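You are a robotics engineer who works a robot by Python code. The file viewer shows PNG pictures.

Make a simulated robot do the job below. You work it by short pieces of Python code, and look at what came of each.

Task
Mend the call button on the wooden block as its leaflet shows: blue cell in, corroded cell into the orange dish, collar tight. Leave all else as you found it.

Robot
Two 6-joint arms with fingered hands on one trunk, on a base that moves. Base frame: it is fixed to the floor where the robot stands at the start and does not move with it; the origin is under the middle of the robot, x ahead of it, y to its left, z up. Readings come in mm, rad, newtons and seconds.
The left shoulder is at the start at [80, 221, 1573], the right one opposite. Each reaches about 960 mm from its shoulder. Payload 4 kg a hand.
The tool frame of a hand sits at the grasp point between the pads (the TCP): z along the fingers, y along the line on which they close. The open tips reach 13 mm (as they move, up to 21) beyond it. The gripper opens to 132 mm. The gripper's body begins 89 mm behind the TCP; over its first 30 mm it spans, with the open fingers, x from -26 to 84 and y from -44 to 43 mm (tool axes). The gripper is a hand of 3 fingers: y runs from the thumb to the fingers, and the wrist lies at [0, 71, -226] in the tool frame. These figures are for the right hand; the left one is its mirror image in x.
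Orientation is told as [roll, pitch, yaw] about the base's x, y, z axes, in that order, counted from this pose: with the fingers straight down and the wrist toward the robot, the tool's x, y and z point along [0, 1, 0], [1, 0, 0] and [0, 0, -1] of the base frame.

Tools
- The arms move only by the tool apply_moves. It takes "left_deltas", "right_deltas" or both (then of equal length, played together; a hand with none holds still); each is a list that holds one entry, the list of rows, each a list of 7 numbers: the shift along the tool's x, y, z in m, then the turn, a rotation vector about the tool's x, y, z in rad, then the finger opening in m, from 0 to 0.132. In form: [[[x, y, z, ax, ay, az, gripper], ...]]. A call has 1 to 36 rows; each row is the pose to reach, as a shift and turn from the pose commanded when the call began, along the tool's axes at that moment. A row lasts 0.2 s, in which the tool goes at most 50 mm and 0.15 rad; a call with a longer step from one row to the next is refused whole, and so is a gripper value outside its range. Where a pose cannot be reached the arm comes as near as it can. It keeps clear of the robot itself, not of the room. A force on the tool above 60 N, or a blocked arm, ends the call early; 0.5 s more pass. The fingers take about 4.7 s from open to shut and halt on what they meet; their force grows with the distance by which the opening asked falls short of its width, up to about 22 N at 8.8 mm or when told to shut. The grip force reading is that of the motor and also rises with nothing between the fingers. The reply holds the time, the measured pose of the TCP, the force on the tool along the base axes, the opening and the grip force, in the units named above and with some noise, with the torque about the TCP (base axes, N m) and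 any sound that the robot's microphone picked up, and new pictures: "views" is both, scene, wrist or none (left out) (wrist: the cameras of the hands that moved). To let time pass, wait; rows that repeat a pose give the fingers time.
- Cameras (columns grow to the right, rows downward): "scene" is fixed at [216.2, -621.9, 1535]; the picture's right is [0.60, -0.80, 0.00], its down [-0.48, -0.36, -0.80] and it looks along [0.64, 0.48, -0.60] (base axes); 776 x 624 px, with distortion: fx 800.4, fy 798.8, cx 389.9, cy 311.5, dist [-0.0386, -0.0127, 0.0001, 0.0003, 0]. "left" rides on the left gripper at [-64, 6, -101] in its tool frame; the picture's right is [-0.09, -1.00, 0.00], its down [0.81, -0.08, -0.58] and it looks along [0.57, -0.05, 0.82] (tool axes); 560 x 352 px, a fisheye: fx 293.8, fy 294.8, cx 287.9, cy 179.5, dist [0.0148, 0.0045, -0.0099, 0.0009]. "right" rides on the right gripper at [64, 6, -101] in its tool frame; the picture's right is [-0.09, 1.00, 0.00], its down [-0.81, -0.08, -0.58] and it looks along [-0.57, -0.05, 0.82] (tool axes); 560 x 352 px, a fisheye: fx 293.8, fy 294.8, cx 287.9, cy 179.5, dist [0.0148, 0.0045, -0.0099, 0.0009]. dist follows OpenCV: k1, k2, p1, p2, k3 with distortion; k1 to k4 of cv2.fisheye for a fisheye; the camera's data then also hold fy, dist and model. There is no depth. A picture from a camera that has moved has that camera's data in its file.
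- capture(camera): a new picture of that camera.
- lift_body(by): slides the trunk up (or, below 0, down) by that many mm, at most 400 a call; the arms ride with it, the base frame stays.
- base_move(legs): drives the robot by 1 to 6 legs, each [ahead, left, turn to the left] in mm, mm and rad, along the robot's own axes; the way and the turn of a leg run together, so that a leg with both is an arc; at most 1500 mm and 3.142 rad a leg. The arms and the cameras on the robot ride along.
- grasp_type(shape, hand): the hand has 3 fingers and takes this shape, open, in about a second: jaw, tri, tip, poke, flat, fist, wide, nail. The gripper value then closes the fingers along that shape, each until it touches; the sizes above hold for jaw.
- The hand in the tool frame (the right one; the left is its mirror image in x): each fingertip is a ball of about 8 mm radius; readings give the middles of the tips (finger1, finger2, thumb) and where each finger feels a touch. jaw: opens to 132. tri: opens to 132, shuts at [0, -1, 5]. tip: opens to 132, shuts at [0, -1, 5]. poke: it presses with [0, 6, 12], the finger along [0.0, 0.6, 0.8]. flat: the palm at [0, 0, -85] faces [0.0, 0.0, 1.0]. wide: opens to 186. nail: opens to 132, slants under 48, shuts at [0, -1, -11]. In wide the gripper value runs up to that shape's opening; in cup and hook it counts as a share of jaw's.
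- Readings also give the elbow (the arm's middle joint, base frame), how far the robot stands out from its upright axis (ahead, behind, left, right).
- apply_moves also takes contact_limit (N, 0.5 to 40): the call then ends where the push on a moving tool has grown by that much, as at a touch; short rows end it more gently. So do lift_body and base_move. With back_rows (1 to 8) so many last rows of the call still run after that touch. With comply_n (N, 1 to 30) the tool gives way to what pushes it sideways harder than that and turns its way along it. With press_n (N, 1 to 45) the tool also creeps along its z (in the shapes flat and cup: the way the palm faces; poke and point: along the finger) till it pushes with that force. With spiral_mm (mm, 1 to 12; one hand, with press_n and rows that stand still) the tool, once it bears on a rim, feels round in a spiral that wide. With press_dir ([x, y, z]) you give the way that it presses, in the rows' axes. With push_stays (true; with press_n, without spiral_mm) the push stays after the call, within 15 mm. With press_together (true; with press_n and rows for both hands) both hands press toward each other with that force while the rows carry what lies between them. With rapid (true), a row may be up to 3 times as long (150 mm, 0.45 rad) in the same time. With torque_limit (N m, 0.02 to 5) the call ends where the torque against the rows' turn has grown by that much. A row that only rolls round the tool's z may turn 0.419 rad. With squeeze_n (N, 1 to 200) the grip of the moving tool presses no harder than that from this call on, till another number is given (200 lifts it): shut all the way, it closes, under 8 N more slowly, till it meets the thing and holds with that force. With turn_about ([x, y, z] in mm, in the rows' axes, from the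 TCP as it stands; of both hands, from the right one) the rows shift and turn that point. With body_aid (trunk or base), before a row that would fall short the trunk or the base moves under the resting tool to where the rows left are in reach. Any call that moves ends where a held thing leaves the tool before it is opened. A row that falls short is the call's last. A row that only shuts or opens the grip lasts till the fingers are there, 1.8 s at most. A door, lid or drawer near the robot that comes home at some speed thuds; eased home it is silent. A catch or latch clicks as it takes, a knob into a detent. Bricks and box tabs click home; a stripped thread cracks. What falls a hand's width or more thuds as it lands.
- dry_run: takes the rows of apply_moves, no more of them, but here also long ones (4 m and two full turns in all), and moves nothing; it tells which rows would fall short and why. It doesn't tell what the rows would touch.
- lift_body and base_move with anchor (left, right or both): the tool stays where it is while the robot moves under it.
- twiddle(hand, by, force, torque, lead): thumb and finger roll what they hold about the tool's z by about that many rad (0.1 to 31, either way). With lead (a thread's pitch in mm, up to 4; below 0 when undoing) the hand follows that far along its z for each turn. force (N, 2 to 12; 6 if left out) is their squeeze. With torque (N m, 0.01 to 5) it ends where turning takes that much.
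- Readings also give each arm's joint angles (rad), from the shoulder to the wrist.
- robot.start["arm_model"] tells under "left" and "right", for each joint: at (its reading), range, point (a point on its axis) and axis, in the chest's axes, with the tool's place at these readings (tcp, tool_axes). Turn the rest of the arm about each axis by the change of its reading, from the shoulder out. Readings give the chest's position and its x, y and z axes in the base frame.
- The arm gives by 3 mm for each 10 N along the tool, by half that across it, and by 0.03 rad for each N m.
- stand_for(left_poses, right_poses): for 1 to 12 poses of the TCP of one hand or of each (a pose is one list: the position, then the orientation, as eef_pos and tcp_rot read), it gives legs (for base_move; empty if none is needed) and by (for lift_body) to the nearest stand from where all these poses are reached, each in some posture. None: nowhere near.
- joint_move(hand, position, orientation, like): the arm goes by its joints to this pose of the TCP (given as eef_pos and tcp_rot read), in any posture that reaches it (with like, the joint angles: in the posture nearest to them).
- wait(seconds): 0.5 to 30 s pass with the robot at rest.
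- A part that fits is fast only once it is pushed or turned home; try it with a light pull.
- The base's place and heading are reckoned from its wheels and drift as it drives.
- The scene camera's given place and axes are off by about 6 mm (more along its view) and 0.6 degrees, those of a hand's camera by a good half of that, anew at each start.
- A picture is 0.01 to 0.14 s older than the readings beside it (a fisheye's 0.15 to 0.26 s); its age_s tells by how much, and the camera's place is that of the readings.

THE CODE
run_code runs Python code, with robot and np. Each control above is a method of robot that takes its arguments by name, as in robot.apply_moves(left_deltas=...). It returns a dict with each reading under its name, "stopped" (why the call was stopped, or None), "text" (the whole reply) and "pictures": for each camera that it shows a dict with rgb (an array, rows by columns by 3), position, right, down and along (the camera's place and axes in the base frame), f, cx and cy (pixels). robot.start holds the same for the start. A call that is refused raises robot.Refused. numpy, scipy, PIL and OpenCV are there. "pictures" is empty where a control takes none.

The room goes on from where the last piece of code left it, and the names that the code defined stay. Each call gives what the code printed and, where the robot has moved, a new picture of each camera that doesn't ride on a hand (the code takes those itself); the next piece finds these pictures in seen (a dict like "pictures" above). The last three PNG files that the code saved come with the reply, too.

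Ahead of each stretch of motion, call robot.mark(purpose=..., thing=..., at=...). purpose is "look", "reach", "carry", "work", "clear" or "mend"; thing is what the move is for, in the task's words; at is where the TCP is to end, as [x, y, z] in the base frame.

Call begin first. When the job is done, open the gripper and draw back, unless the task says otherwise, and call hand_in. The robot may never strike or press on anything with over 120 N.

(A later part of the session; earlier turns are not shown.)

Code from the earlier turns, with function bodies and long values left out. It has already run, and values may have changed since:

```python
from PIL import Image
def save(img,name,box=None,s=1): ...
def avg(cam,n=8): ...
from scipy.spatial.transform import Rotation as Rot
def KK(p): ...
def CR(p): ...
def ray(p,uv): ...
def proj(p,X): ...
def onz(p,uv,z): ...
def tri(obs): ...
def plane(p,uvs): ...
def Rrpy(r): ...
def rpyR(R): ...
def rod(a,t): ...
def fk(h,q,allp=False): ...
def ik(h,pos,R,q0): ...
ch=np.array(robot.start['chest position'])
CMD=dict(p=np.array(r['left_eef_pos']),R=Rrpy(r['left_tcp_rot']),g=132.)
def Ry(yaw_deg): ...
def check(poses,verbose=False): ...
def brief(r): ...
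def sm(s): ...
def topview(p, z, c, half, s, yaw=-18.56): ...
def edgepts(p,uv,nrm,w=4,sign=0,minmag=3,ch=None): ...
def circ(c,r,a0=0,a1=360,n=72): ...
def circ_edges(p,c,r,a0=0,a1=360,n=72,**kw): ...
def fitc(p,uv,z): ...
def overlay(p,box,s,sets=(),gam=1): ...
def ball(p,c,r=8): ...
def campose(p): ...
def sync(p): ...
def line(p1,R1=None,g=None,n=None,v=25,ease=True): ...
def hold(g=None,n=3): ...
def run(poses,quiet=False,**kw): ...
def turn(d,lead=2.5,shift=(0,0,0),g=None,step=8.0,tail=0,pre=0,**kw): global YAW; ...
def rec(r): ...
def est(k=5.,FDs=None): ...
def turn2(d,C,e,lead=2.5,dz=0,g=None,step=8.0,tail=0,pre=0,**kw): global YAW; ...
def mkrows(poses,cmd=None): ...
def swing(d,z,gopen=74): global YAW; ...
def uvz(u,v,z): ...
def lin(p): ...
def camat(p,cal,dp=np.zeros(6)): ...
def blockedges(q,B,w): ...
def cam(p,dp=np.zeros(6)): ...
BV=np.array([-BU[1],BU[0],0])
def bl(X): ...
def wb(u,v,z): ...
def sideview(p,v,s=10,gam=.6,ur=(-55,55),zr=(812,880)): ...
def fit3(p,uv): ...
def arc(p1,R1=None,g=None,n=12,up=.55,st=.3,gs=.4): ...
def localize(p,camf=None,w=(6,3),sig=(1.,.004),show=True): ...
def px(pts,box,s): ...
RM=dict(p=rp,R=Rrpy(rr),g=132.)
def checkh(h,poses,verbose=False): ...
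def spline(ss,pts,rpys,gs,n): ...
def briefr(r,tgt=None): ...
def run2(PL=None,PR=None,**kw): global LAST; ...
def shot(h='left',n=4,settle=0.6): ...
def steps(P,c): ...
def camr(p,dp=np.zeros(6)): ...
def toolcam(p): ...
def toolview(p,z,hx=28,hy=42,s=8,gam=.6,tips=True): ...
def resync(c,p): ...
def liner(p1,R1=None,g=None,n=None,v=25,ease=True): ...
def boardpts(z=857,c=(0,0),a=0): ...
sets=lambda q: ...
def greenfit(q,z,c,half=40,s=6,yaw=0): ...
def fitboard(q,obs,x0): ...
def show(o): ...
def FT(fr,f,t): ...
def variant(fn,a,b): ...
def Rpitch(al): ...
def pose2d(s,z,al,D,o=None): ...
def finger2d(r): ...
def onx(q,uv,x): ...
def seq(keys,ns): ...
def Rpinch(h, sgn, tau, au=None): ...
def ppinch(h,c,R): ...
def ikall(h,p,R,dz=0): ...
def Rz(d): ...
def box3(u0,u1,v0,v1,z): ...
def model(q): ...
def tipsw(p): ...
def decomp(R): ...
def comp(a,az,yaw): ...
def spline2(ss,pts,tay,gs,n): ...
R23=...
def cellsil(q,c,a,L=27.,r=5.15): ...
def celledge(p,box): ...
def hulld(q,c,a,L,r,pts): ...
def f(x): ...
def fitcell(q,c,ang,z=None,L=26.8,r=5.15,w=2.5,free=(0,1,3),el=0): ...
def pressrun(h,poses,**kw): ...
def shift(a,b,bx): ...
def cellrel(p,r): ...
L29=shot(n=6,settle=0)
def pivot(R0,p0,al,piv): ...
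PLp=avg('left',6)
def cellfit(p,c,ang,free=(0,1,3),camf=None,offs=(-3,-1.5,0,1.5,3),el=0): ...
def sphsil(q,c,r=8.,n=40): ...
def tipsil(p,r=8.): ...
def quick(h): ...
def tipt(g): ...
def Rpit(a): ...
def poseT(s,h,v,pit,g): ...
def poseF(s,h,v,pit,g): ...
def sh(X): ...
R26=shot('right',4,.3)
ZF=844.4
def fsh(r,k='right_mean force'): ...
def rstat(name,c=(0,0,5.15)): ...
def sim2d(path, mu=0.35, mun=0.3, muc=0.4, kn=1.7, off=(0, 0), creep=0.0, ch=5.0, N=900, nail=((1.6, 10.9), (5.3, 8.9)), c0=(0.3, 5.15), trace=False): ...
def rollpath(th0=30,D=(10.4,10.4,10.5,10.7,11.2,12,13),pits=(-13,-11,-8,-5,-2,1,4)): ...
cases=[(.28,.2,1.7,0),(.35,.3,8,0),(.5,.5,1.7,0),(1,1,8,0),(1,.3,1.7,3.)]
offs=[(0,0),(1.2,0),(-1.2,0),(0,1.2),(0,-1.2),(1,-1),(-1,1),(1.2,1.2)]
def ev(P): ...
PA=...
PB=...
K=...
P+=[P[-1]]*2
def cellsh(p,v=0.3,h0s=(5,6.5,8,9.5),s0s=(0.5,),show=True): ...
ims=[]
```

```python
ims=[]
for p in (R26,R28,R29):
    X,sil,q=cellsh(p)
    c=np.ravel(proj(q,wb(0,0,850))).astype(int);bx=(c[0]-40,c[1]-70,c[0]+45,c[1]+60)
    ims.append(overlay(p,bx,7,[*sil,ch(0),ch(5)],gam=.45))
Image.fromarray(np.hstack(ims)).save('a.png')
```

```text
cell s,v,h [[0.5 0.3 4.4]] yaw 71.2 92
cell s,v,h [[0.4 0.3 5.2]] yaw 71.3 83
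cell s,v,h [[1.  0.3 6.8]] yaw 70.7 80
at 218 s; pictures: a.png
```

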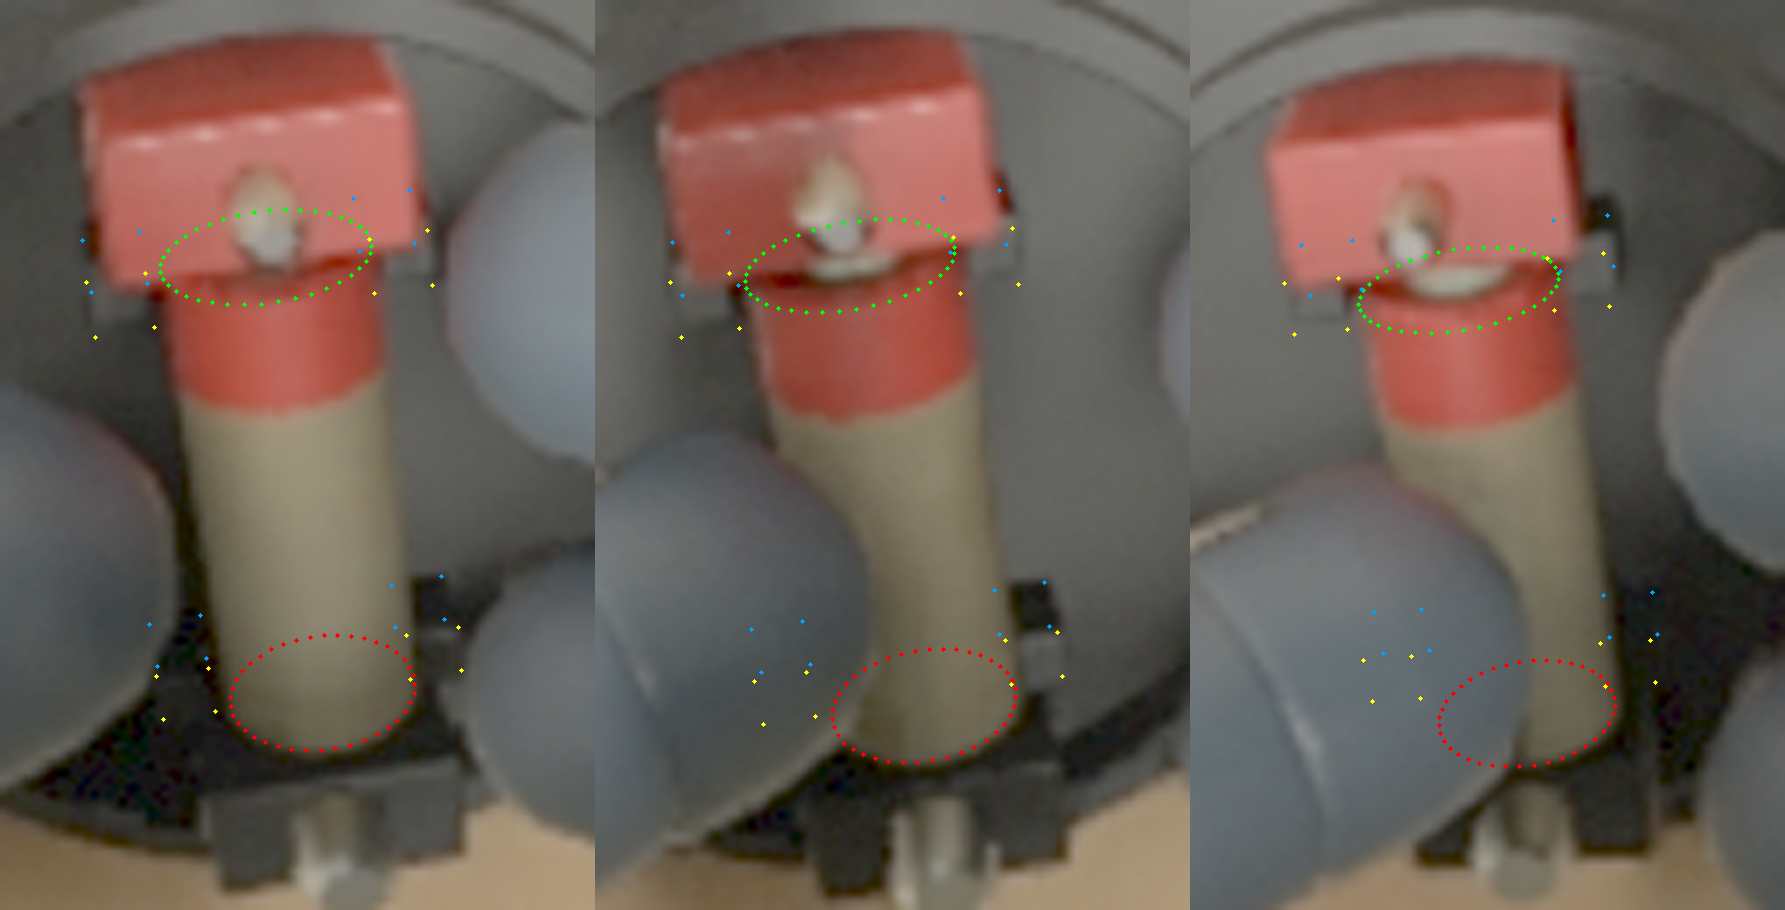

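```python
for pit in (-15,-20,-25,-30,-35):
    for T in ((-10,11),(-6,17)):
        p,R,g=poseT(T[0],T[1],0,pit,5);print(pit,T,ikall('right',p,R),ikall('right',p,R,-30))
Kp=[(-13,11,-15,5)]+[(s-.1,h+.8,pit,g) for s,h,v,pit,g in K[3:]];Kp+=[Kp[-1]]
for mu in (.2,.25,.28,.3,.35):
  for kn in (1.7,4,10):
    for nl in ((1.6,10.9),(1.5,10)):
        print(mu,kn,nl,sim2d(Kp,mu,mu,mu,kn=kn,nail=(nl,(5.3,8.9)),trace=True)[-1],end=' | ')
    print()
```

```text
-15 (-10, 11) [array([-0.76,  0.48,  0.  ,  0.66, -0.4 , -0.87, -2.15]), array([-0.76,  0.48,  0.  ,  0.67,  2.74,  0.87,  1.  ])] [array([-0.76,  0.41,  0.  ,  0.87, -0.36, -1.  , -2.21]), array([-0.76,  0.41,  0.  ,  0.87,  2.78,  1.  ,  0.93])]
-15 (-6, 17) [array([-0.76,  0.45,  0.  ,  0.74, -0.39, -0.91, -2.16]), array([-0.76,  0.45,  0.  ,  0.74,  2.75,  0.91,  0.98])] [array([-0.76,  0.39,  0.  ,  0.92, -0.35, -1.03, -2.22]), array([-0.76,  0.39,  0.  ,  0.92,  2.79,  1.03,  0.92])]
-20 (-10, 11) [array([-0.73,  0.56,  0.  ,  0.53, -0.31, -0.86, -2.21]), array([-0.73,  0.56,  0.  ,  0.53,  2.83,  0.86,  0.93])] [array([-0.73,  0.47,  0.  ,  0.78, -0.28, -1.01, -2.27]), array([-0.73,  0.47,  0.  ,  0.78,  2.86,  1.01,  0.87])]
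-20 (-6, 17) [array([-0.74,  0.52,  0.  ,  0.62, -0.3 , -0.91, -2.23]), array([-0.74,  0.52,  0.  ,  0.62,  2.84,  0.91,  0.92])] [array([-0.74,  0.45,  0.  ,  0.84, -0.27, -1.05, -2.28])]
-25 (-10, 11) [] [array([-0.71,  0.55,  0.  ,  0.66, -0.2 , -1.01, -2.32])]
-25 (-6, 17) [array([-0.71,  0.63,  0.  ,  0.42, -0.23, -0.87, -2.28])] [array([-0.71,  0.52,  0.  ,  0.73, -0.2 , -1.06, -2.33])]
-30 (-10, 11) [] [array([-0.68,  0.66,  0.  ,  0.44, -0.13, -0.97, -2.37])]
-30 (-6, 17) [] [array([-0.69,  0.61,  0.  ,  0.56, -0.13, -1.04, -2.38])]
-35 (-10, 11) [] []
-35 (-6, 17) [] []
0.2 1.7 (1.6, 10.9) [1.6 7.8 2.8] | 0.2 1.7 (1.5, 10) [0.4 5.1 0.3] | 
0.2 4 (1.6, 10.9) [2.1 8.2 3.8] | 0.2 4 (1.5, 10) [0.4 5.1 0.4] | 
0.2 10 (1.6, 10.9) [4.  9.7 2. ] | 0.2 10 (1.5, 10) [2.1 8.2 3.9] | 
0.25 1.7 (1.6, 10.9) [1.8 8.1 2.8] | 0.25 1.7 (1.5, 10) [0.4 5.1 0.3] | 
0.25 4 (1.6, 10.9) [2.2 8.3 3.8] | 0.25 4 (1.5, 10) [1.9 8.1 3.2] | 
0.25 10 (1.6, 10.9) [2.4 8.4 4.5] | 0.25 10 (1.5, 10) [2.2 8.3 3.8] | 
0.28 1.7 (1.6, 10.9) [4.  9.7 1.9] | 0.28 1.7 (1.5, 10) [3.9 9.7 1.8] | 
0.28 4 (1.6, 10.9) [4.  9.7 1.9] | 0.28 4 (1.5, 10) [3.9 9.7 1.8] | 
0.28 10 (1.6, 10.9) [4.  9.7 1.9] | 0.28 10 (1.5, 10) [4.  9.7 1.8] | 
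0.3 1.7 (1.6, 10.9) [4.  9.7 1.8] | 0.3 1.7 (1.5, 10) [4.  9.7 1.8] | 
0.3 4 (1.6, 10.9) [4.  9.7 1.9] | 0.3 4 (1.5, 10) [4.  9.7 1.8] | 
0.3 10 (1.6, 10.9) [4.  9.7 1.9] | 0.3 10 (1.5, 10) [4.  9.7 1.8] | 
0.35 1.7 (1.6, 10.9) [4.  9.7 1.8] | 0.35 1.7 (1.5, 10) [4.  9.7 1.8] | 
0.35 4 (1.6, 10.9) [4.  9.7 1.9] | 0.35 4 (1.5, 10) [4.  9.7 1.8] | 
0.35 10 (1.6, 10.9) [4.  9.7 1.9] | 0.35 10 (1.5, 10) [4.  9.7 1.8] |
at 218 s; pictures: none, as the robot has not moved
```

```python
def onx(p,uv,x):
    q=toolcam(p);D=np.ravel(ray(q,np.array([uv],float)));return (q['position']+D*(x-q['position'][0])/D[0]).round(1)
PLp.update(h='left',cp=L29['cp'],cR=L29['cR'])
print('L jaw thumb: tip',L29['tips'][2],'ball',onx(L29,(342.5,186),0),'cap',onx(L29,(425,218),-10),onx(L29,(425,218),-11))
print('L jaw finger: tip',L29['tips'][0],'cap',onx(L29,(219,125),-21.5),'cap2',onx(L29,(149,168),-22.5))
print('R nail thumb: tip',R23['tips'][2],'ball',onx(R23,(174,209),0),'cap',onx(R23,(66,240),10))
print('R nail finger: tip',R23['tips'][0],'cap',onx(R23,(413,119),21.5))
def poseTL(s,h,v,pit,g,c=None,yaw=-22.6):
    c=CB if c is None else c;R=Ry(yaw)@Rot.from_rotvec([np.radians(pit),0,0]).as_matrix();R0_=Ry(yaw)
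    return (np.r_[c[:2],ZM+h]+s*R0_[:,1]+v*R0_[:,0]-R@[0,-(g+17.3)/2-.5,3.8],R,g)
CB=np.array([888.5,32.7,0]);ZM=823.4
for pit in (-50,-45,-30,-15,-5,0):
    p,R,g=poseTL(-12,11,0,pit,11);print(pit,[[o.tolist() for o in ikall('left',p,R,dz)][:1] for dz in (-55,0,15)])
for pit in (-36,-20,-4):
    p,R,g=poseT(-13,10,0,pit,11);print(pit,[[o.tolist() for o in ikall('right',p,R,dz)][:1] for dz in (-45,-55,-65)])
save(R23['rgb'],'a.png',None,2);save(L29['rgb'],'b.png',None,2)
```

```text
L jaw thumb: tip [ 0.1 -9.8  4.2] ball [ -0.  -22.  -12.5] cap [-10.  -42.8 -40.1] [-11.  -42.  -41.3]
L jaw finger: tip [-11.4   8.4   5.4] cap [-21.5  24.3 -13.4] cap2 [-22.5  37.  -43.2]
R nail thumb: tip [  0.7 -20.4 -11.8] ball [  0.  -36.5 -26.3] cap [ 10.  -61.4 -50.2]
R nail finger: tip [ 11.7  19.  -11.1] cap [ 21.5  38.6 -20.2]
-50 [[[0.66, -0.42, 0.0, 1.77, 0.12, -1.22, -0.77]], [[0.66, -0.37, 0.0, 1.56, 0.13, -1.07, -0.79]], [[0.66, -0.35, 0.0, 1.49, 0.14, -1.02, -0.8]]]
-45 [[[0.6, -0.4, 0.0, 1.78, 0.06, -1.32, -0.69]], [[0.6, -0.34, 0.0, 1.57, 0.06, -1.16, -0.7]], [[0.6, -0.32, 0.0, 1.51, 0.06, -1.12, -0.7]]]
-30 [[[0.45, -0.28, 0.0, 1.75, -0.09, -1.62, -0.53]], [[0.46, -0.24, 0.0, 1.55, -0.09, -1.46, -0.52]], [[0.46, -0.22, 0.0, 1.49, -0.09, -1.42, -0.52]]]
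-15 [[[0.35, -0.13, 0.0, 1.63, -0.19, -1.89, -0.46]], [[0.35, -0.09, 0.0, 1.42, -0.18, -1.73, -0.43]], [[0.35, -0.08, 0.0, 1.36, -0.18, -1.68, -0.42]]]
-5 [[], [[0.31, 0.02, 0.0, 1.28, -0.23, -1.87, -0.39]], [[0.31, 0.04, 0.0, 1.21, -0.23, -1.82, -0.38]]]
0 [[], [[0.29, 0.08, 0.0, 1.18, -0.25, -1.92, -0.37]], [[0.29, 0.1, 0.0, 1.11, -0.24, -1.87, -0.36]]]
-36 [[], [[-0.65, 0.71, 0.0, 0.41, -0.05, -1.07, -2.44]], [[-0.65, 0.66, 0.0, 0.54, -0.05, -1.15, -2.45]]]
-20 [[[-0.73, 0.45, 0.0, 0.87, -0.27, -1.08, -2.29]], [[-0.73, 0.43, 0.0, 0.92, -0.26, -1.11, -2.3]], [[-0.73, 0.42, 0.0, 0.97, -0.26, -1.15, -2.31]]]
-4 [[[-0.82, 0.3, 0.0, 1.06, -0.55, -0.99, -2.08]], [[-0.82, 0.29, 0.0, 1.11, -0.54, -1.02, -2.1]], [[-0.82, 0.28, 0.0, 1.15, -0.53, -1.05, -2.12]]]
at 218 s; pictures: a.png, b.png
```

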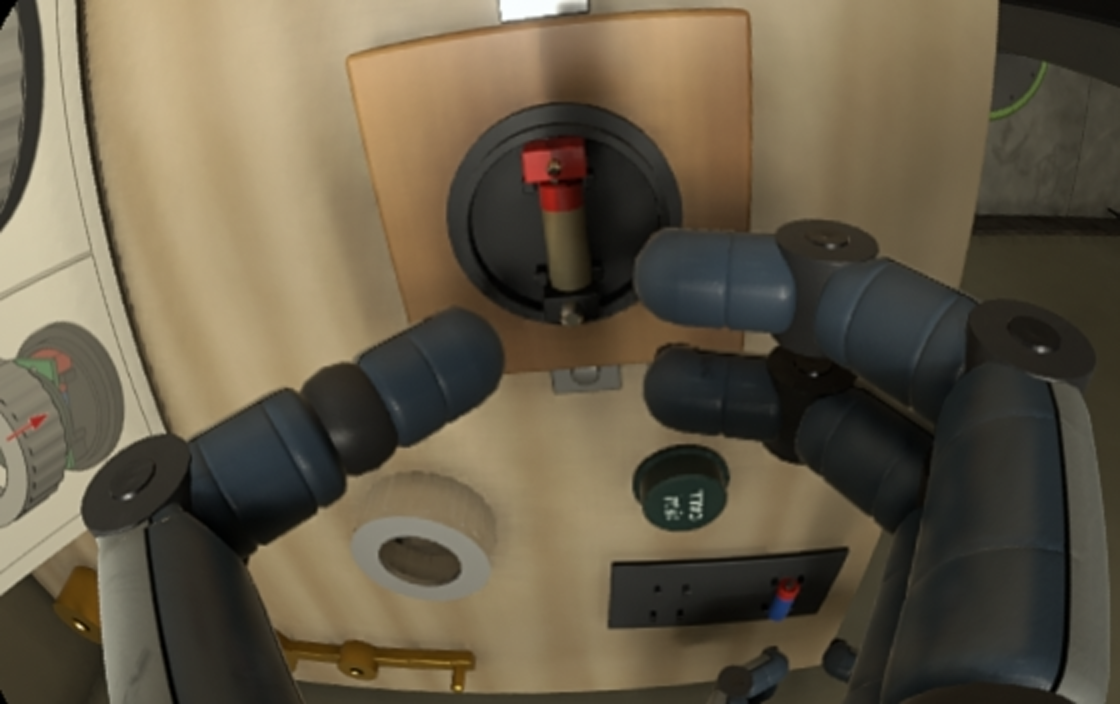

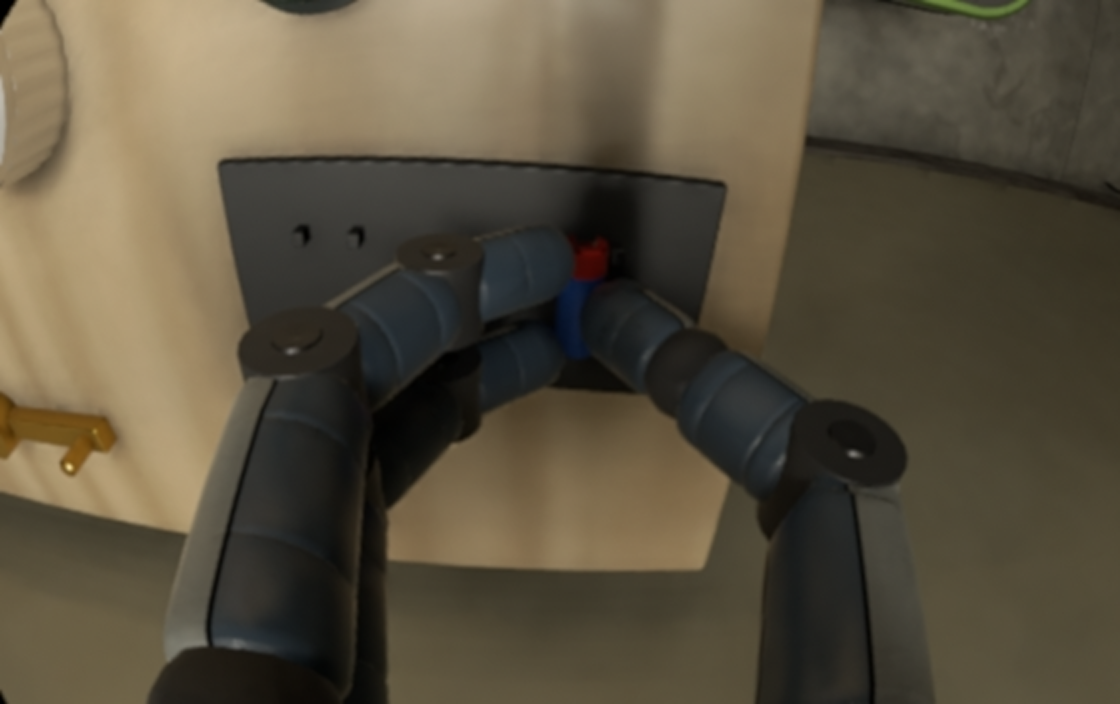

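```python
PR=[poseT(*k) for k in [(-4.5,18,.7,-2,5),(-8,17,.3,-7,11),(-11.5,17,-.5,-12,11),(-14,18,-1.8,-17,11),(-15,19,-3,-20,11)]];PR+=[PR[-1]]*5
t0_=CMD['p']+CMD['R']@[0,-14.65,3.8];e_=poseTL(-14.5,20,0,-48,11);t1_=e_[0]+e_[1]@[0,-14.65,3.8]
rv=Rot.from_matrix(e_[1]@CMD['R'].T).as_rotvec();PL=[]
for i in range(1,11):
    s=sm(i/10);R=Rot.from_rotvec(rv*s).as_matrix()@CMD['R'];t=t0_+(t1_-t0_)*s;t[2]=t0_[2]+(t1_[2]-t0_[2])*min(1,i/4)
    PL.append((t-R@[0,-14.65,3.8],R,11))
print(steps(PL,CMD),steps(PR,RM),t0_,t1_)
if checkh('left',PL)<.004 and checkh('right',PR)<.004:
    robot.mark(purpose='mend',thing='cells, lay the thumbs flat to hook them',at=PR[-1][0].round(1).tolist())
    r=run2(PL,PR,squeeze_n=200)
    if not r['stopped']:
        r=robot.lift_body(by=-60,anchor='both');LAST=r;brief(r);briefr(r);print(np.array(r['left_eef_pos'])-CMD['p'],np.array(r['right_eef_pos'])-RM['p'])
    rstat('R30');cellsh(R30);
```

```text
(np.float64(3.047644618264125), 0.14541152591733078) (np.float64(3.352629474918309), 0.08726646259971649) [874.482  39.281 838.356] [875.113  38.272 843.4  ]
left ik worst 0.0 margin 0.031 maxstep 0.145 qend [ 0.64  -0.373  0.     1.604  0.101 -1.129 -0.76 ]
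right ik worst 0.0 margin 0.591 maxstep 0.111 qend [-0.724  0.524  0.     0.625 -0.296 -0.912 -2.242]
t 220.2 stop None pos [877.8, 35.6, 857.8] rot [  0.5 -48.1 -23.5] F [0.3, 0.4, -0.4] T [0.01, 0.0, 0.0] gap 10.4 gf 0.0 tips [[-11.8, 12.4, 5.5], [11.9, 13.6, 5.1], [1.1, -14.0, 3.6]]
    {"left joints allow a turn about the tool's z of": [0.524, -4.014]}
    meas-cmd [-3.8  0.   1. ] [ 0.25 -0.19 -0.55] [-825.0, 15.0]
R t 220.2 stop None pos [899.5, -193.4, 858.1] rot [  0.5 -20.  160.4] F [-0.2, -1.2, 0.7] T [0.0, 0.01, -0.04] gap 11.9 gf 0.0 tips [[12.7, 12.5, -10.9], [-12.8, 12.6, -10.4], [0.5, -15.4, -13.1]] trunk [-825.0, 15.0]
    {"right joints allow a turn about the tool's z of": [0.349, -0.524]}
    meas-cmd [-1.4  1.8  0.8] [-0.41  0.14 -0.26]
t 221.3 stop None pos [878.1, 35.3, 858.2] rot [  0.6 -48.  -23.4] F [-0.3, 1.1, 0.1] T [0.0, 0.0, 0.0] gap 10.4 gf 0.0 tips [[-11.8, 12.4, 5.5], [11.9, 13.6, 5.1], [1.1, -14.0, 3.6]]
    {'left hand out of reach, approached as far as the arm can': 'row 1'}
R t 221.3 stop None pos [897.9, -193.2, 859.1] rot [  0.5 -19.9 160.4] F [0.5, 0.7, -0.1] T [0.04, -0.01, 0.0] gap 11.9 gf 0.0 tips [[12.7, 12.5, -10.9], [-12.8, 12.6, -10.4], [0.5, -15.4, -13.1]] trunk [-790.0, 50.0]
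[-3.456 -0.29   1.37 ] [-3.028  2.045  1.778]
loc 55 [16 20 19] [-0.121 -0.341  1.229] [-0.06   0.012 -0.382]
tips [[10.8, -16.1, 28.7], [11.1, 9.4, 28.2], [-16.1, -3.9, 21.2]] touch [] F(s,v,h) [-0.24  0.83 -0.1 ] [-0.24  0.83 -0.1 ]
cell [ 904.74 -194.49  849.55] [70.8  0. ] L 26.8 tool [-1.96 -5.81  6.16] 63 99
cell [[-0.6 -1.   5.1]]
cell s,v,h [[-0.   0.3  2.9]] yaw 70.8 63
at 221 s; pictures: scene, a.png
```

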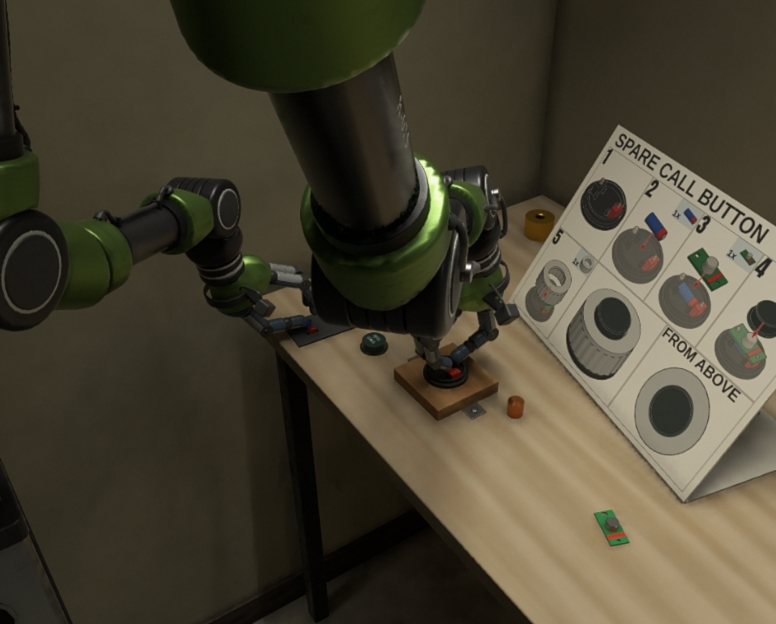

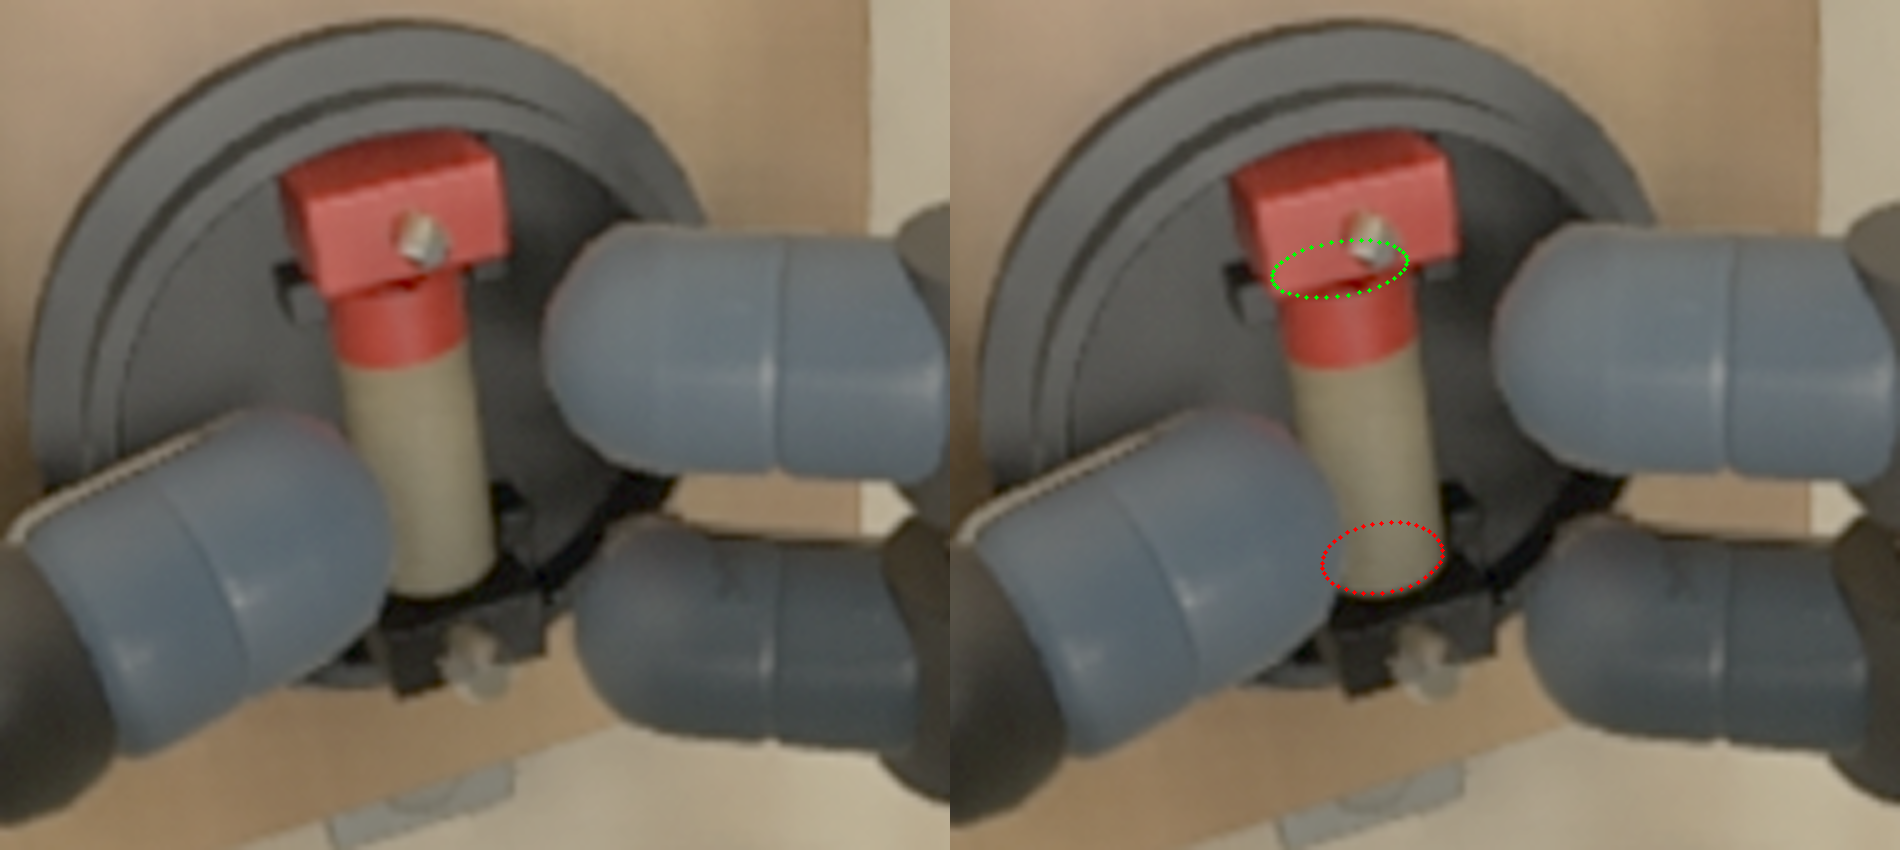

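```python
for pit in (-29,-31,-33,-35):
    P=[poseT(-15,15,-3,(pit-20)/2,11),poseT(-14,10,-3,pit,11)];checkh('right',P)
    print(pit,robot.dry_run(right_deltas=[mkrows(P,RM)])['text'][:300])
HK=[(-14,10.6,-33,11),(-10.6,10.6,-33,11),(-10.4,11.2,-33,11),(-10.4,12,-33,11),(-10.5,12.8,-33,11),(-10.8,13.5,-33,11),(-10.8,13.5,-33,11),(-10.8,12.5,-25,11),(-10.8,11.8,-15,11),(-10.8,11.5,-5,11),(-10.8,11.5,-5,11)]
for pit in (-29,-33):
  H=[(s,h,max(p,pit),g) for s,h,p,g in HK]
  for mu,mt,kn in [(.2,.2,2),(.2,.2,10),(.27,.27,2),(.27,.27,10),(.27,.08,2),(.27,.08,10)]:
    print(pit,mu,mt,kn,[sim2d(H,mt,mt,mu,kn=kn,off=o) for o in offs[:7]])
```

```text
right ik worst 0.0 margin 0.537 maxstep 0.176 qend [-0.68   0.6    0.     0.571 -0.143 -1.031 -2.375]
-29 every row is in reach
right fingertips at the last pose, as now bent (base frame): [[887.0, -203.0, 869.0], [895.0, -180.0, 868.0], [915.0, -200.0, 856.0]]
right ik worst 0.0 margin 0.439 maxstep 0.247 qend [-0.671  0.651  0.     0.474 -0.117 -1.009 -2.393]
-31 every row is in reach
right fingertips at the last pose, as now bent (base frame): [[888.0, -203.0, 869.0], [896.0, -180.0, 869.0], [915.0, -200.0, 856.0]]
right ik worst 0.0 margin 0.258 maxstep 0.4 qend [-0.662  0.741  0.     0.293 -0.094 -0.943 -2.407]
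-33 every row is in reach
right fingertips at the last pose, as now bent (base frame): [[888.0, -203.0, 870.0], [896.0, -181.0, 870.0], [915.0, -200.0, 856.0]]
right ik worst 0.0177 margin 0.176 maxstep 0.451 qend [-0.653  0.782  0.     0.211 -0.07  -0.915 -2.424]
-35 every row is in reach
right fingertips at the last pose, as now bent (base frame): [[889.0, -203.0, 871.0], [897.0, -181.0, 871.0], [915.0, -200.0, 856.0]]
-29 0.2 0.2 2 [(0.4, 5.1, 1.4), (0.5, 5.0, 2.7), (0.4, 5.1, 0.3), (0.4, 5.1, 1.1), (0.5, 5.0, 2.0), (0.5, 5.0, 2.8), (0.4, 5.1, 0.1)]
-29 0.2 0.2 10 [(0.4, 5.1, 1.4), (0.5, 5.0, 3.0), (0.4, 5.1, 0.3), (0.4, 5.1, 1.5), (0.5, 5.0, 2.0), (0.5, 5.0, 2.8), (0.4, 5.1, 0.1)]
-29 0.27 0.27 2 [(0.4, 5.1, 1.5), (0.4, 5.0, 2.6), (0.4, 5.1, 0.3), (0.4, 5.1, 1.1), (0.4, 5.0, 2.0), (0.5, 4.9, 2.8), (0.4, 5.1, 0.1)]
-29 0.27 0.27 10 [(0.4, 5.1, 1.5), (0.4, 5.0, 2.6), (0.4, 5.1, 0.3), (0.4, 5.1, 1.5), (0.4, 5.0, 2.0), (0.5, 4.9, 2.8), (0.4, 5.1, 0.1)]
-29 0.27 0.08 2 [(0.4, 5.1, 1.4), (0.5, 5.0, 2.6), (0.4, 5.1, 0.3), (0.4, 5.1, 1.1), (0.5, 5.1, 1.8), (0.5, 5.0, 2.7), (0.4, 5.1, 0.1)]
-29 0.27 0.08 10 [(0.4, 5.1, 1.4), (0.5, 5.0, 3.1), (0.4, 5.1, 0.3), (0.4, 5.1, 1.4), (0.5, 5.1, 1.8), (0.5, 5.0, 2.7), (0.4, 5.1, 0.1)]
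-33 0.2 0.2 2 [(0.4, 5.1, 1.7), (0.5, 5.0, 3.2), (0.4, 5.1, 0.3), (0.4, 5.1, 1.7), (0.5, 5.0, 2.0), (0.5, 5.0, 2.8), (0.4, 5.1, 0.5)]
-33 0.2 0.2 10 [(0.4, 5.1, 2.1), (0.5, 5.0, 4.1), (0.4, 5.1, 0.3), (0.4, 5.1, 2.7), (0.5, 5.0, 2.0), (0.5, 5.0, 2.8), (0.4, 5.1, 0.9)]
-33 0.27 0.27 2 [(0.4, 5.1, 1.7), (0.4, 5.0, 3.1), (0.4, 5.1, 0.3), (0.4, 5.1, 1.7), (0.4, 5.0, 2.0), (0.5, 4.9, 2.8), (0.4, 5.1, 0.5)]
-33 0.27 0.27 10 [(0.4, 5.1, 2.0), (0.5, 5.1, 4.0), (0.4, 5.1, 0.3), (0.4, 5.1, 2.7), (0.4, 5.0, 2.0), (0.5, 4.9, 2.8), (0.4, 5.1, 0.9)]
-33 0.27 0.08 2 [(0.4, 5.1, 1.7), (3.9, 9.9, 3.1), (0.4, 5.1, 0.3), (0.4, 5.1, 1.6), (0.5, 5.1, 1.8), (0.5, 5.0, 2.8), (0.4, 5.1, 0.4)]
-33 0.27 0.08 10 [(0.4, 5.1, 2.0), (3.9, 9.9, 3.6), (0.4, 5.1, 0.3), (0.4, 5.1, 1.6), (0.5, 5.1, 1.8), (0.5, 5.0, 3.3), (0.4, 5.1, 0.4)]
at 221 s; pictures: scene
```

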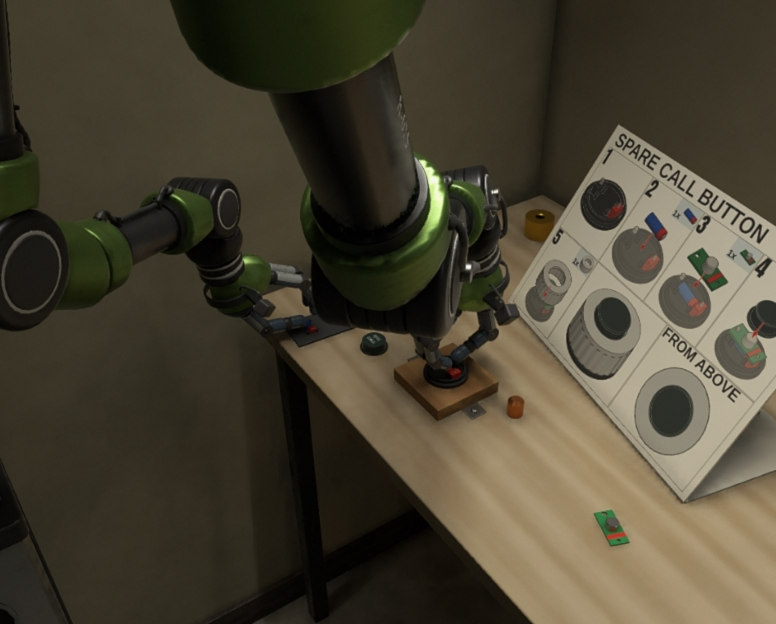

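```python
def HP(pit,s0,s1,h0,h1,se=-10.6):
    return [(-14,h0,pit,11),(s0,h0,pit,11),((s0+s1)/2,(h0+h1)/2,pit,11),(s1,h1,pit,11),(s1,h1,pit,11)]
cs=[(.2,.2,2),(.2,.2,10),(.27,.27,2),(.27,.27,10),(.25,.06,2),(.25,.06,10)]
for pit in (-33,-38):
  for s0,s1,h1 in [(-10.5,-10.5,16),(-10,-10,16),(-10,-9,17),(-9,-9,15),(-9,-9,17),(-8,-9,15),(-10,-8,18)]:
    print(pit,s0,s1,h1,[sim2d(HP(pit,s0,s1,10.6,h1),mt,mt,mu,kn=kn) for mu,mt,kn in cs])
```

```text
-33 -10.5 -10.5 16 [(1.8, 8.6, 1.6), (1.8, 8.6, 2.0), (1.8, 8.6, 1.6), (1.8, 8.6, 1.8), (1.8, 8.6, 1.6), (1.8, 8.6, 1.9)]
-33 -10 -10 16 [(2.2, 9.0, 2.2), (2.3, 9.0, 2.8), (2.2, 9.0, 2.2), (2.3, 9.0, 2.7), (2.2, 9.0, 2.2), (2.3, 9.0, 2.6)]
-33 -10 -9 17 [(3.3, 9.7, 2.4), (3.3, 9.7, 3.1), (3.3, 9.7, 2.4), (3.3, 9.7, 3.2), (3.3, 9.7, 2.4), (3.3, 9.7, 2.7)]
-33 -9 -9 15 [(3.6, 9.8, 3.4), (3.6, 9.8, 4.3), (2.7, 9.2, 3.4), (2.7, 9.2, 4.3), (3.6, 9.8, 3.4), (3.6, 9.8, 3.8)]
-33 -9 -9 17 [(3.3, 9.7, 3.4), (3.3, 9.7, 4.3), (3.3, 9.7, 3.4), (3.3, 9.7, 4.3), (3.3, 9.7, 3.4), (3.3, 9.7, 3.8)]
-33 -8 -9 15 [(3.6, 9.8, 4.6), (3.6, 9.8, 5.7), (2.7, 9.2, 4.6), (2.7, 9.2, 5.6), (4.3, 10.0, 4.5), (4.9, 10.1, 4.2)]
-33 -10 -8 18 [(4.4, 10.0, 2.8), (4.4, 10.0, 3.4), (4.4, 10.0, 2.8), (4.4, 10.0, 3.6), (4.4, 10.0, 2.6), (4.4, 10.0, 2.8)]
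-38 -10.5 -10.5 16 [(2.5, 9.2, 2.3), (2.5, 9.2, 3.1), (2.5, 9.2, 2.3), (2.5, 9.2, 3.4), (2.5, 9.2, 2.2), (2.5, 9.2, 2.0)]
-38 -10 -10 16 [(3.0, 9.5, 2.9), (3.0, 9.5, 3.8), (3.0, 9.5, 2.9), (3.0, 9.5, 4.2), (3.0, 9.5, 2.8), (3.0, 9.5, 2.3)]
-38 -10 -9 17 [(4.1, 9.9, 3.1), (4.1, 9.9, 3.8), (4.1, 9.9, 3.1), (4.1, 9.9, 4.5), (4.1, 9.9, 2.8), (4.1, 9.9, 2.3)]
-38 -9 -9 15 [(3.6, 9.8, 4.1), (3.6, 9.8, 3.8), (3.6, 9.8, 4.2), (3.6, 9.8, 5.9), (3.6, 9.8, 3.2), (3.6, 9.8, 2.9)]
-38 -9 -9 17 [(4.1, 9.9, 4.1), (4.1, 9.9, 3.8), (4.1, 9.9, 4.2), (4.1, 9.9, 5.9), (4.1, 9.9, 3.2), (4.1, 9.9, 2.9)]
-38 -8 -9 15 [(4.4, 10.0, 5.2), (5.4, 10.1, 3.9), (3.6, 9.8, 5.3), (4.4, 10.0, 7.4), (5.6, 10.1, 3.3), (5.6, 10.1, 3.0)]
-38 -10 -8 18 [(5.1, 10.1, 3.3), (5.1, 10.1, 3.8), (5.1, 10.1, 3.5), (5.1, 10.1, 4.7), (5.1, 10.1, 2.8), (5.1, 10.1, 2.3)]
at 221 s; pictures: none, as the robot has not moved
```

```python
P=[poseT(*k) for k in [(-14.8,18,-2.5,-23,11),(-14.5,16,-2.3,-28,11),(-14.2,13.5,-2.2,-32,11),(-14,11.5,-2.2,-33,11),(-14,10.3,-2.2,-33,11)]]
robot.mark(purpose='reach',thing='corroded cell',at=P[-1][0].round(1).tolist())
r=run2(None,P+[P[-1]]*2);print(r['left_eef_pos'],r['left_mean force'])
p,q,x=rstat('R31');X,sil,q=cellsh(R31)
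Image.fromarray(np.hstack([overlay(p,(190,70,380,240),5,gam=.55),overlay(p,(190,70,380,240),5,[*sil,sphsil(toolcam(p),tipt(11)[0],8.6)],gam=.55)])).save('a.png')
print(sh(RM['p']+p['d'][:3]+RM['R']@tipt(11)[0]))
```

```text
R t 223.3 stop None pos [899.6, -192.8, 855.8] rot [  0.5 -33.1 160.4] F [-1.5, -1.5, 5.0] T [-0.06, -0.13, -0.05] gap 10.3 gf 0.0 tips [[12.7, 12.5, -10.9], [-12.8, 12.6, -10.4], [0.3, -13.2, -12.9]] trunk [-790.0, 50.0]
    {'right_mean force': [0.23, -0.45, 4.09], 'right_touch': [None, None, [0.3, -24.9, -11.1]], "right joints allow a turn about the tool's z of": [0.0, -0.349]}
    meas-cmd [0.2 1.1 3. ] [-0.34  0.18 -0.22]
[878.0, 35.4, 857.8] [0.07, 0.0, 0.06]
loc 58 [18 21 19] [ 1.547 -0.523  1.689] [-0.078  0.045 -0.181]
tips [[7.6, -14.9, 26.0], [8.0, 10.6, 25.7], [-15.0, -2.5, 13.7]] touch [None, None, [-23.8, -2.5, 5.8]] F(s,v,h) [-0.36 -0.35  4.09] [ 0.92 -1.91  5.  ]
cell [ 904.58 -194.54  849.55] [70.8  0. ] L 26.8 tool [-1.07 -6.06 -0.08] 65 94
cell [[-0.4 -1.1  5.1]]
cell s,v,h [[0.7 0.3 3. ]] yaw 70.7 65
[[-15.6  -2.2  12. ]]
at 223 s; pictures: scene, a.png
```

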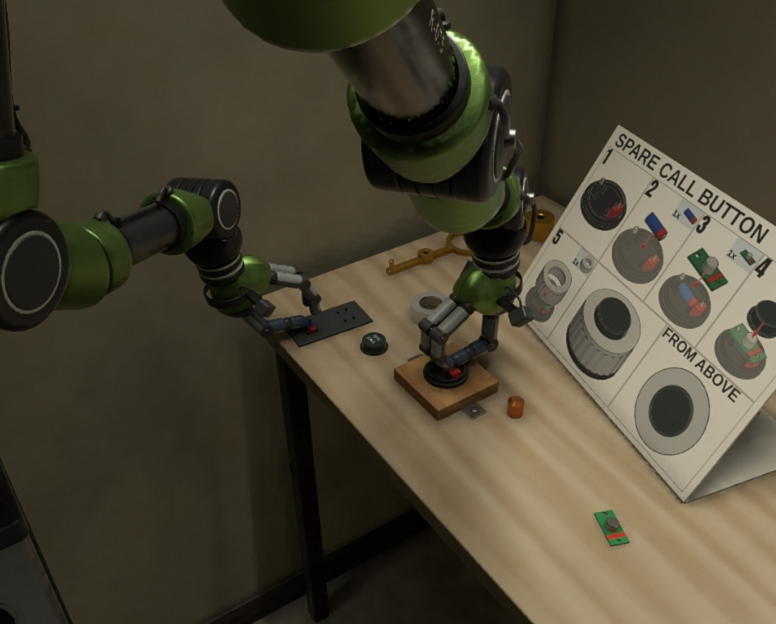

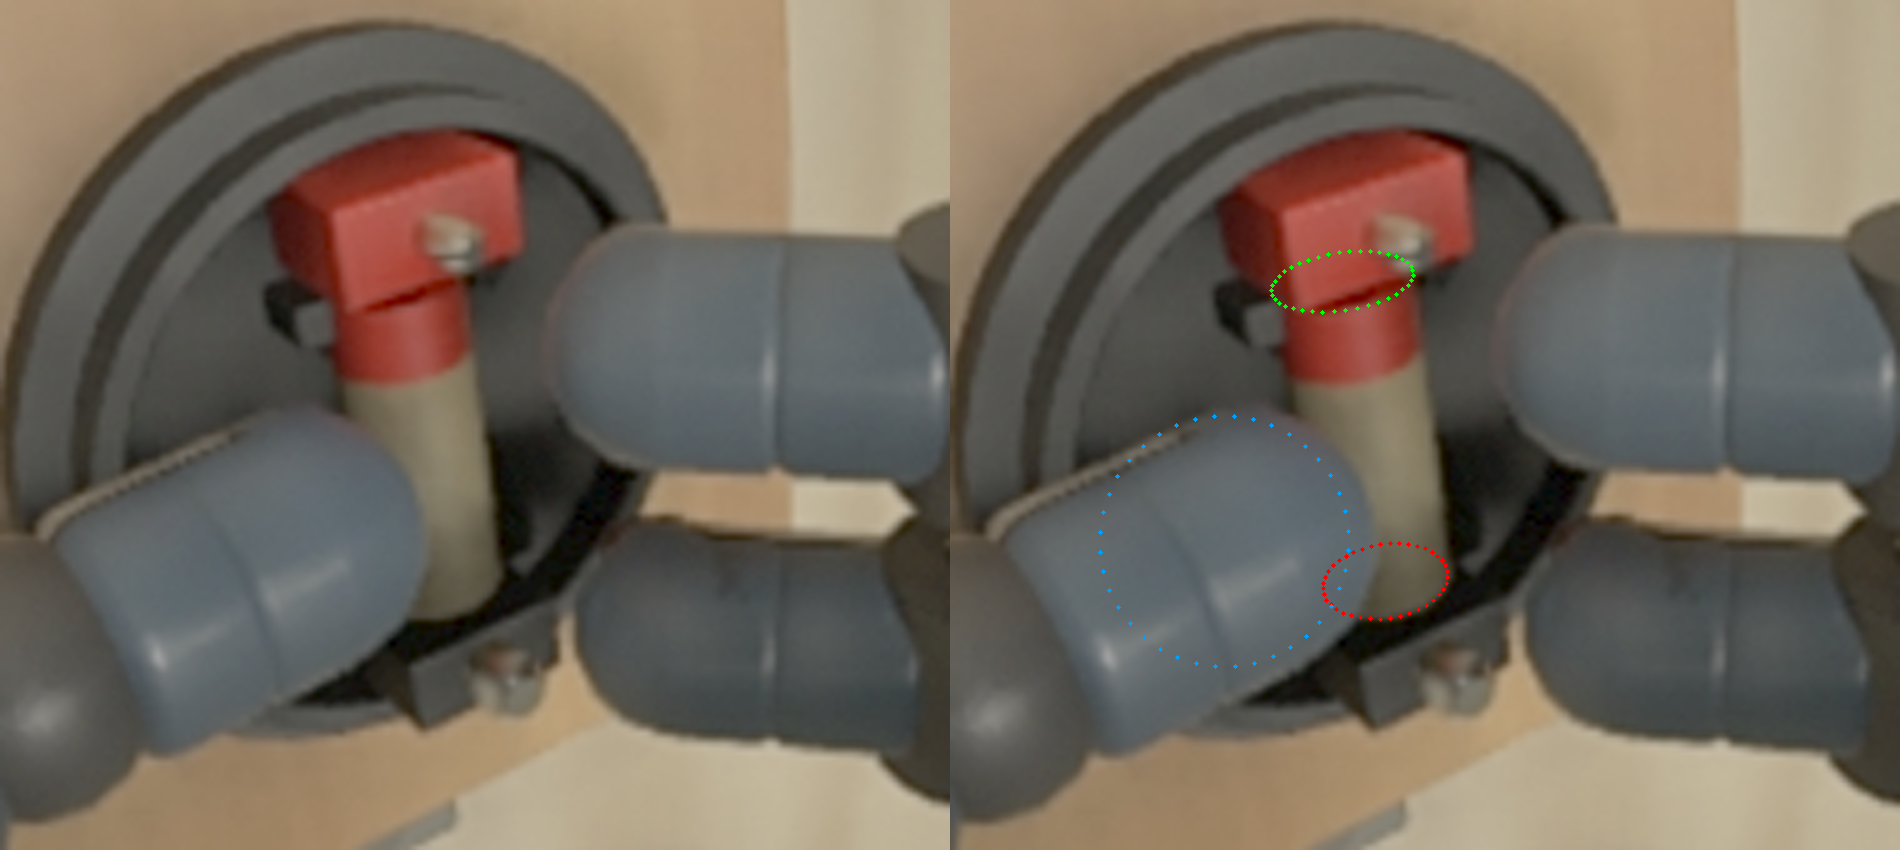

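```python
K=[(-11.8,10.8,-2.2),(-9.8,10.9,-2.2),(-8.3,11,-2.0),(-8.2,11.3,-.8),(-8.2,12.0,.6),(-8.2,13.0,2),(-8.3,14.2,3),(-8.4,15.4,3),(-8.5,16.4,3)]
H=[(-14,12.6,-33,11)]+[(s-.9,max(12,h+.5),-33,11) for s,h,v in K]
print([sim2d(H,mt,mt,mu,kn=kn) for mu,mt,kn in cs])
P=[poseT(s,h,v,-33,11) for s,h,v in K]
robot.mark(purpose='work',thing='corroded cell, hook it up with the thumb nail',at=P[-1][0].round(1).tolist())
r=run2(None,P+[P[-1]]*2)
p,q,x=rstat('R32',(2.5,0,9));X,sil,q=cellsh(R32,s0s=(.5,2,3.5))
Image.fromarray(np.hstack([overlay(p,(190,70,380,240),5,gam=.55),overlay(p,(190,70,380,240),5,[*sil,sphsil(toolcam(p),tipt(11)[0],8.6)],gam=.55)])).save('a.png')
print(sh(RM['p']+p['d'][:3]+RM['R']@tipt(11)[0]))
```

```text
[(1.4, 7.7, 3.4), (1.7, 7.9, 5.1), (1.4, 7.7, 3.5), (1.6, 7.8, 5.1), (2.9, 9.5, 2.6), (2.9, 9.5, 2.4)]
R t 226.2 stop None pos [896.2, -187.6, 860.0] rot [  0.5 -33.1 160.4] F [4.4, -3.0, 1.0] T [-0.03, -0.04, -0.01] gap 12.2 gf 0.0 tips [[12.7, 12.5, -10.9], [-12.8, 12.6, -10.4], [0.2, -14.5, -11.5]] trunk [-790.0, 50.0]
    {'right_mean force': [3.98, -2.0, 0.14], 'right_touch': [None, None, [-0.5, -13.2, -1.9]], "right joints allow a turn about the tool's z of": [0.175, -0.349]}
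    meas-cmd [ 0.3 -0.5  1.1] [-0.34  0.18 -0.16]
loc 49 [ 5 24 20] [ 1.866 -0.829  0.694] [-0.085 -0.003 -0.238]
tips [[12.7, -9.9, 31.1], [13.1, 15.6, 30.8], [-10.2, 2.6, 16.9]] touch [None, None, [-3.9, 3.3, 9.6]] F(s,v,h) [-4.42 -0.58  0.14] [-5.14 -1.39  1.  ]
cell [ 901.64 -192.75  853.4 ] [78.  0.] L 26.8 tool [ 3.41 -9.08  0.64] 31 66
cell [[ 2.9 -0.4  9. ]]
cell s,v,h [[0.9 0.3 7.9]] yaw 70.8 85
[[-10.5   2.8  17.1]]
at 226 s; pictures: scene, a.png
```

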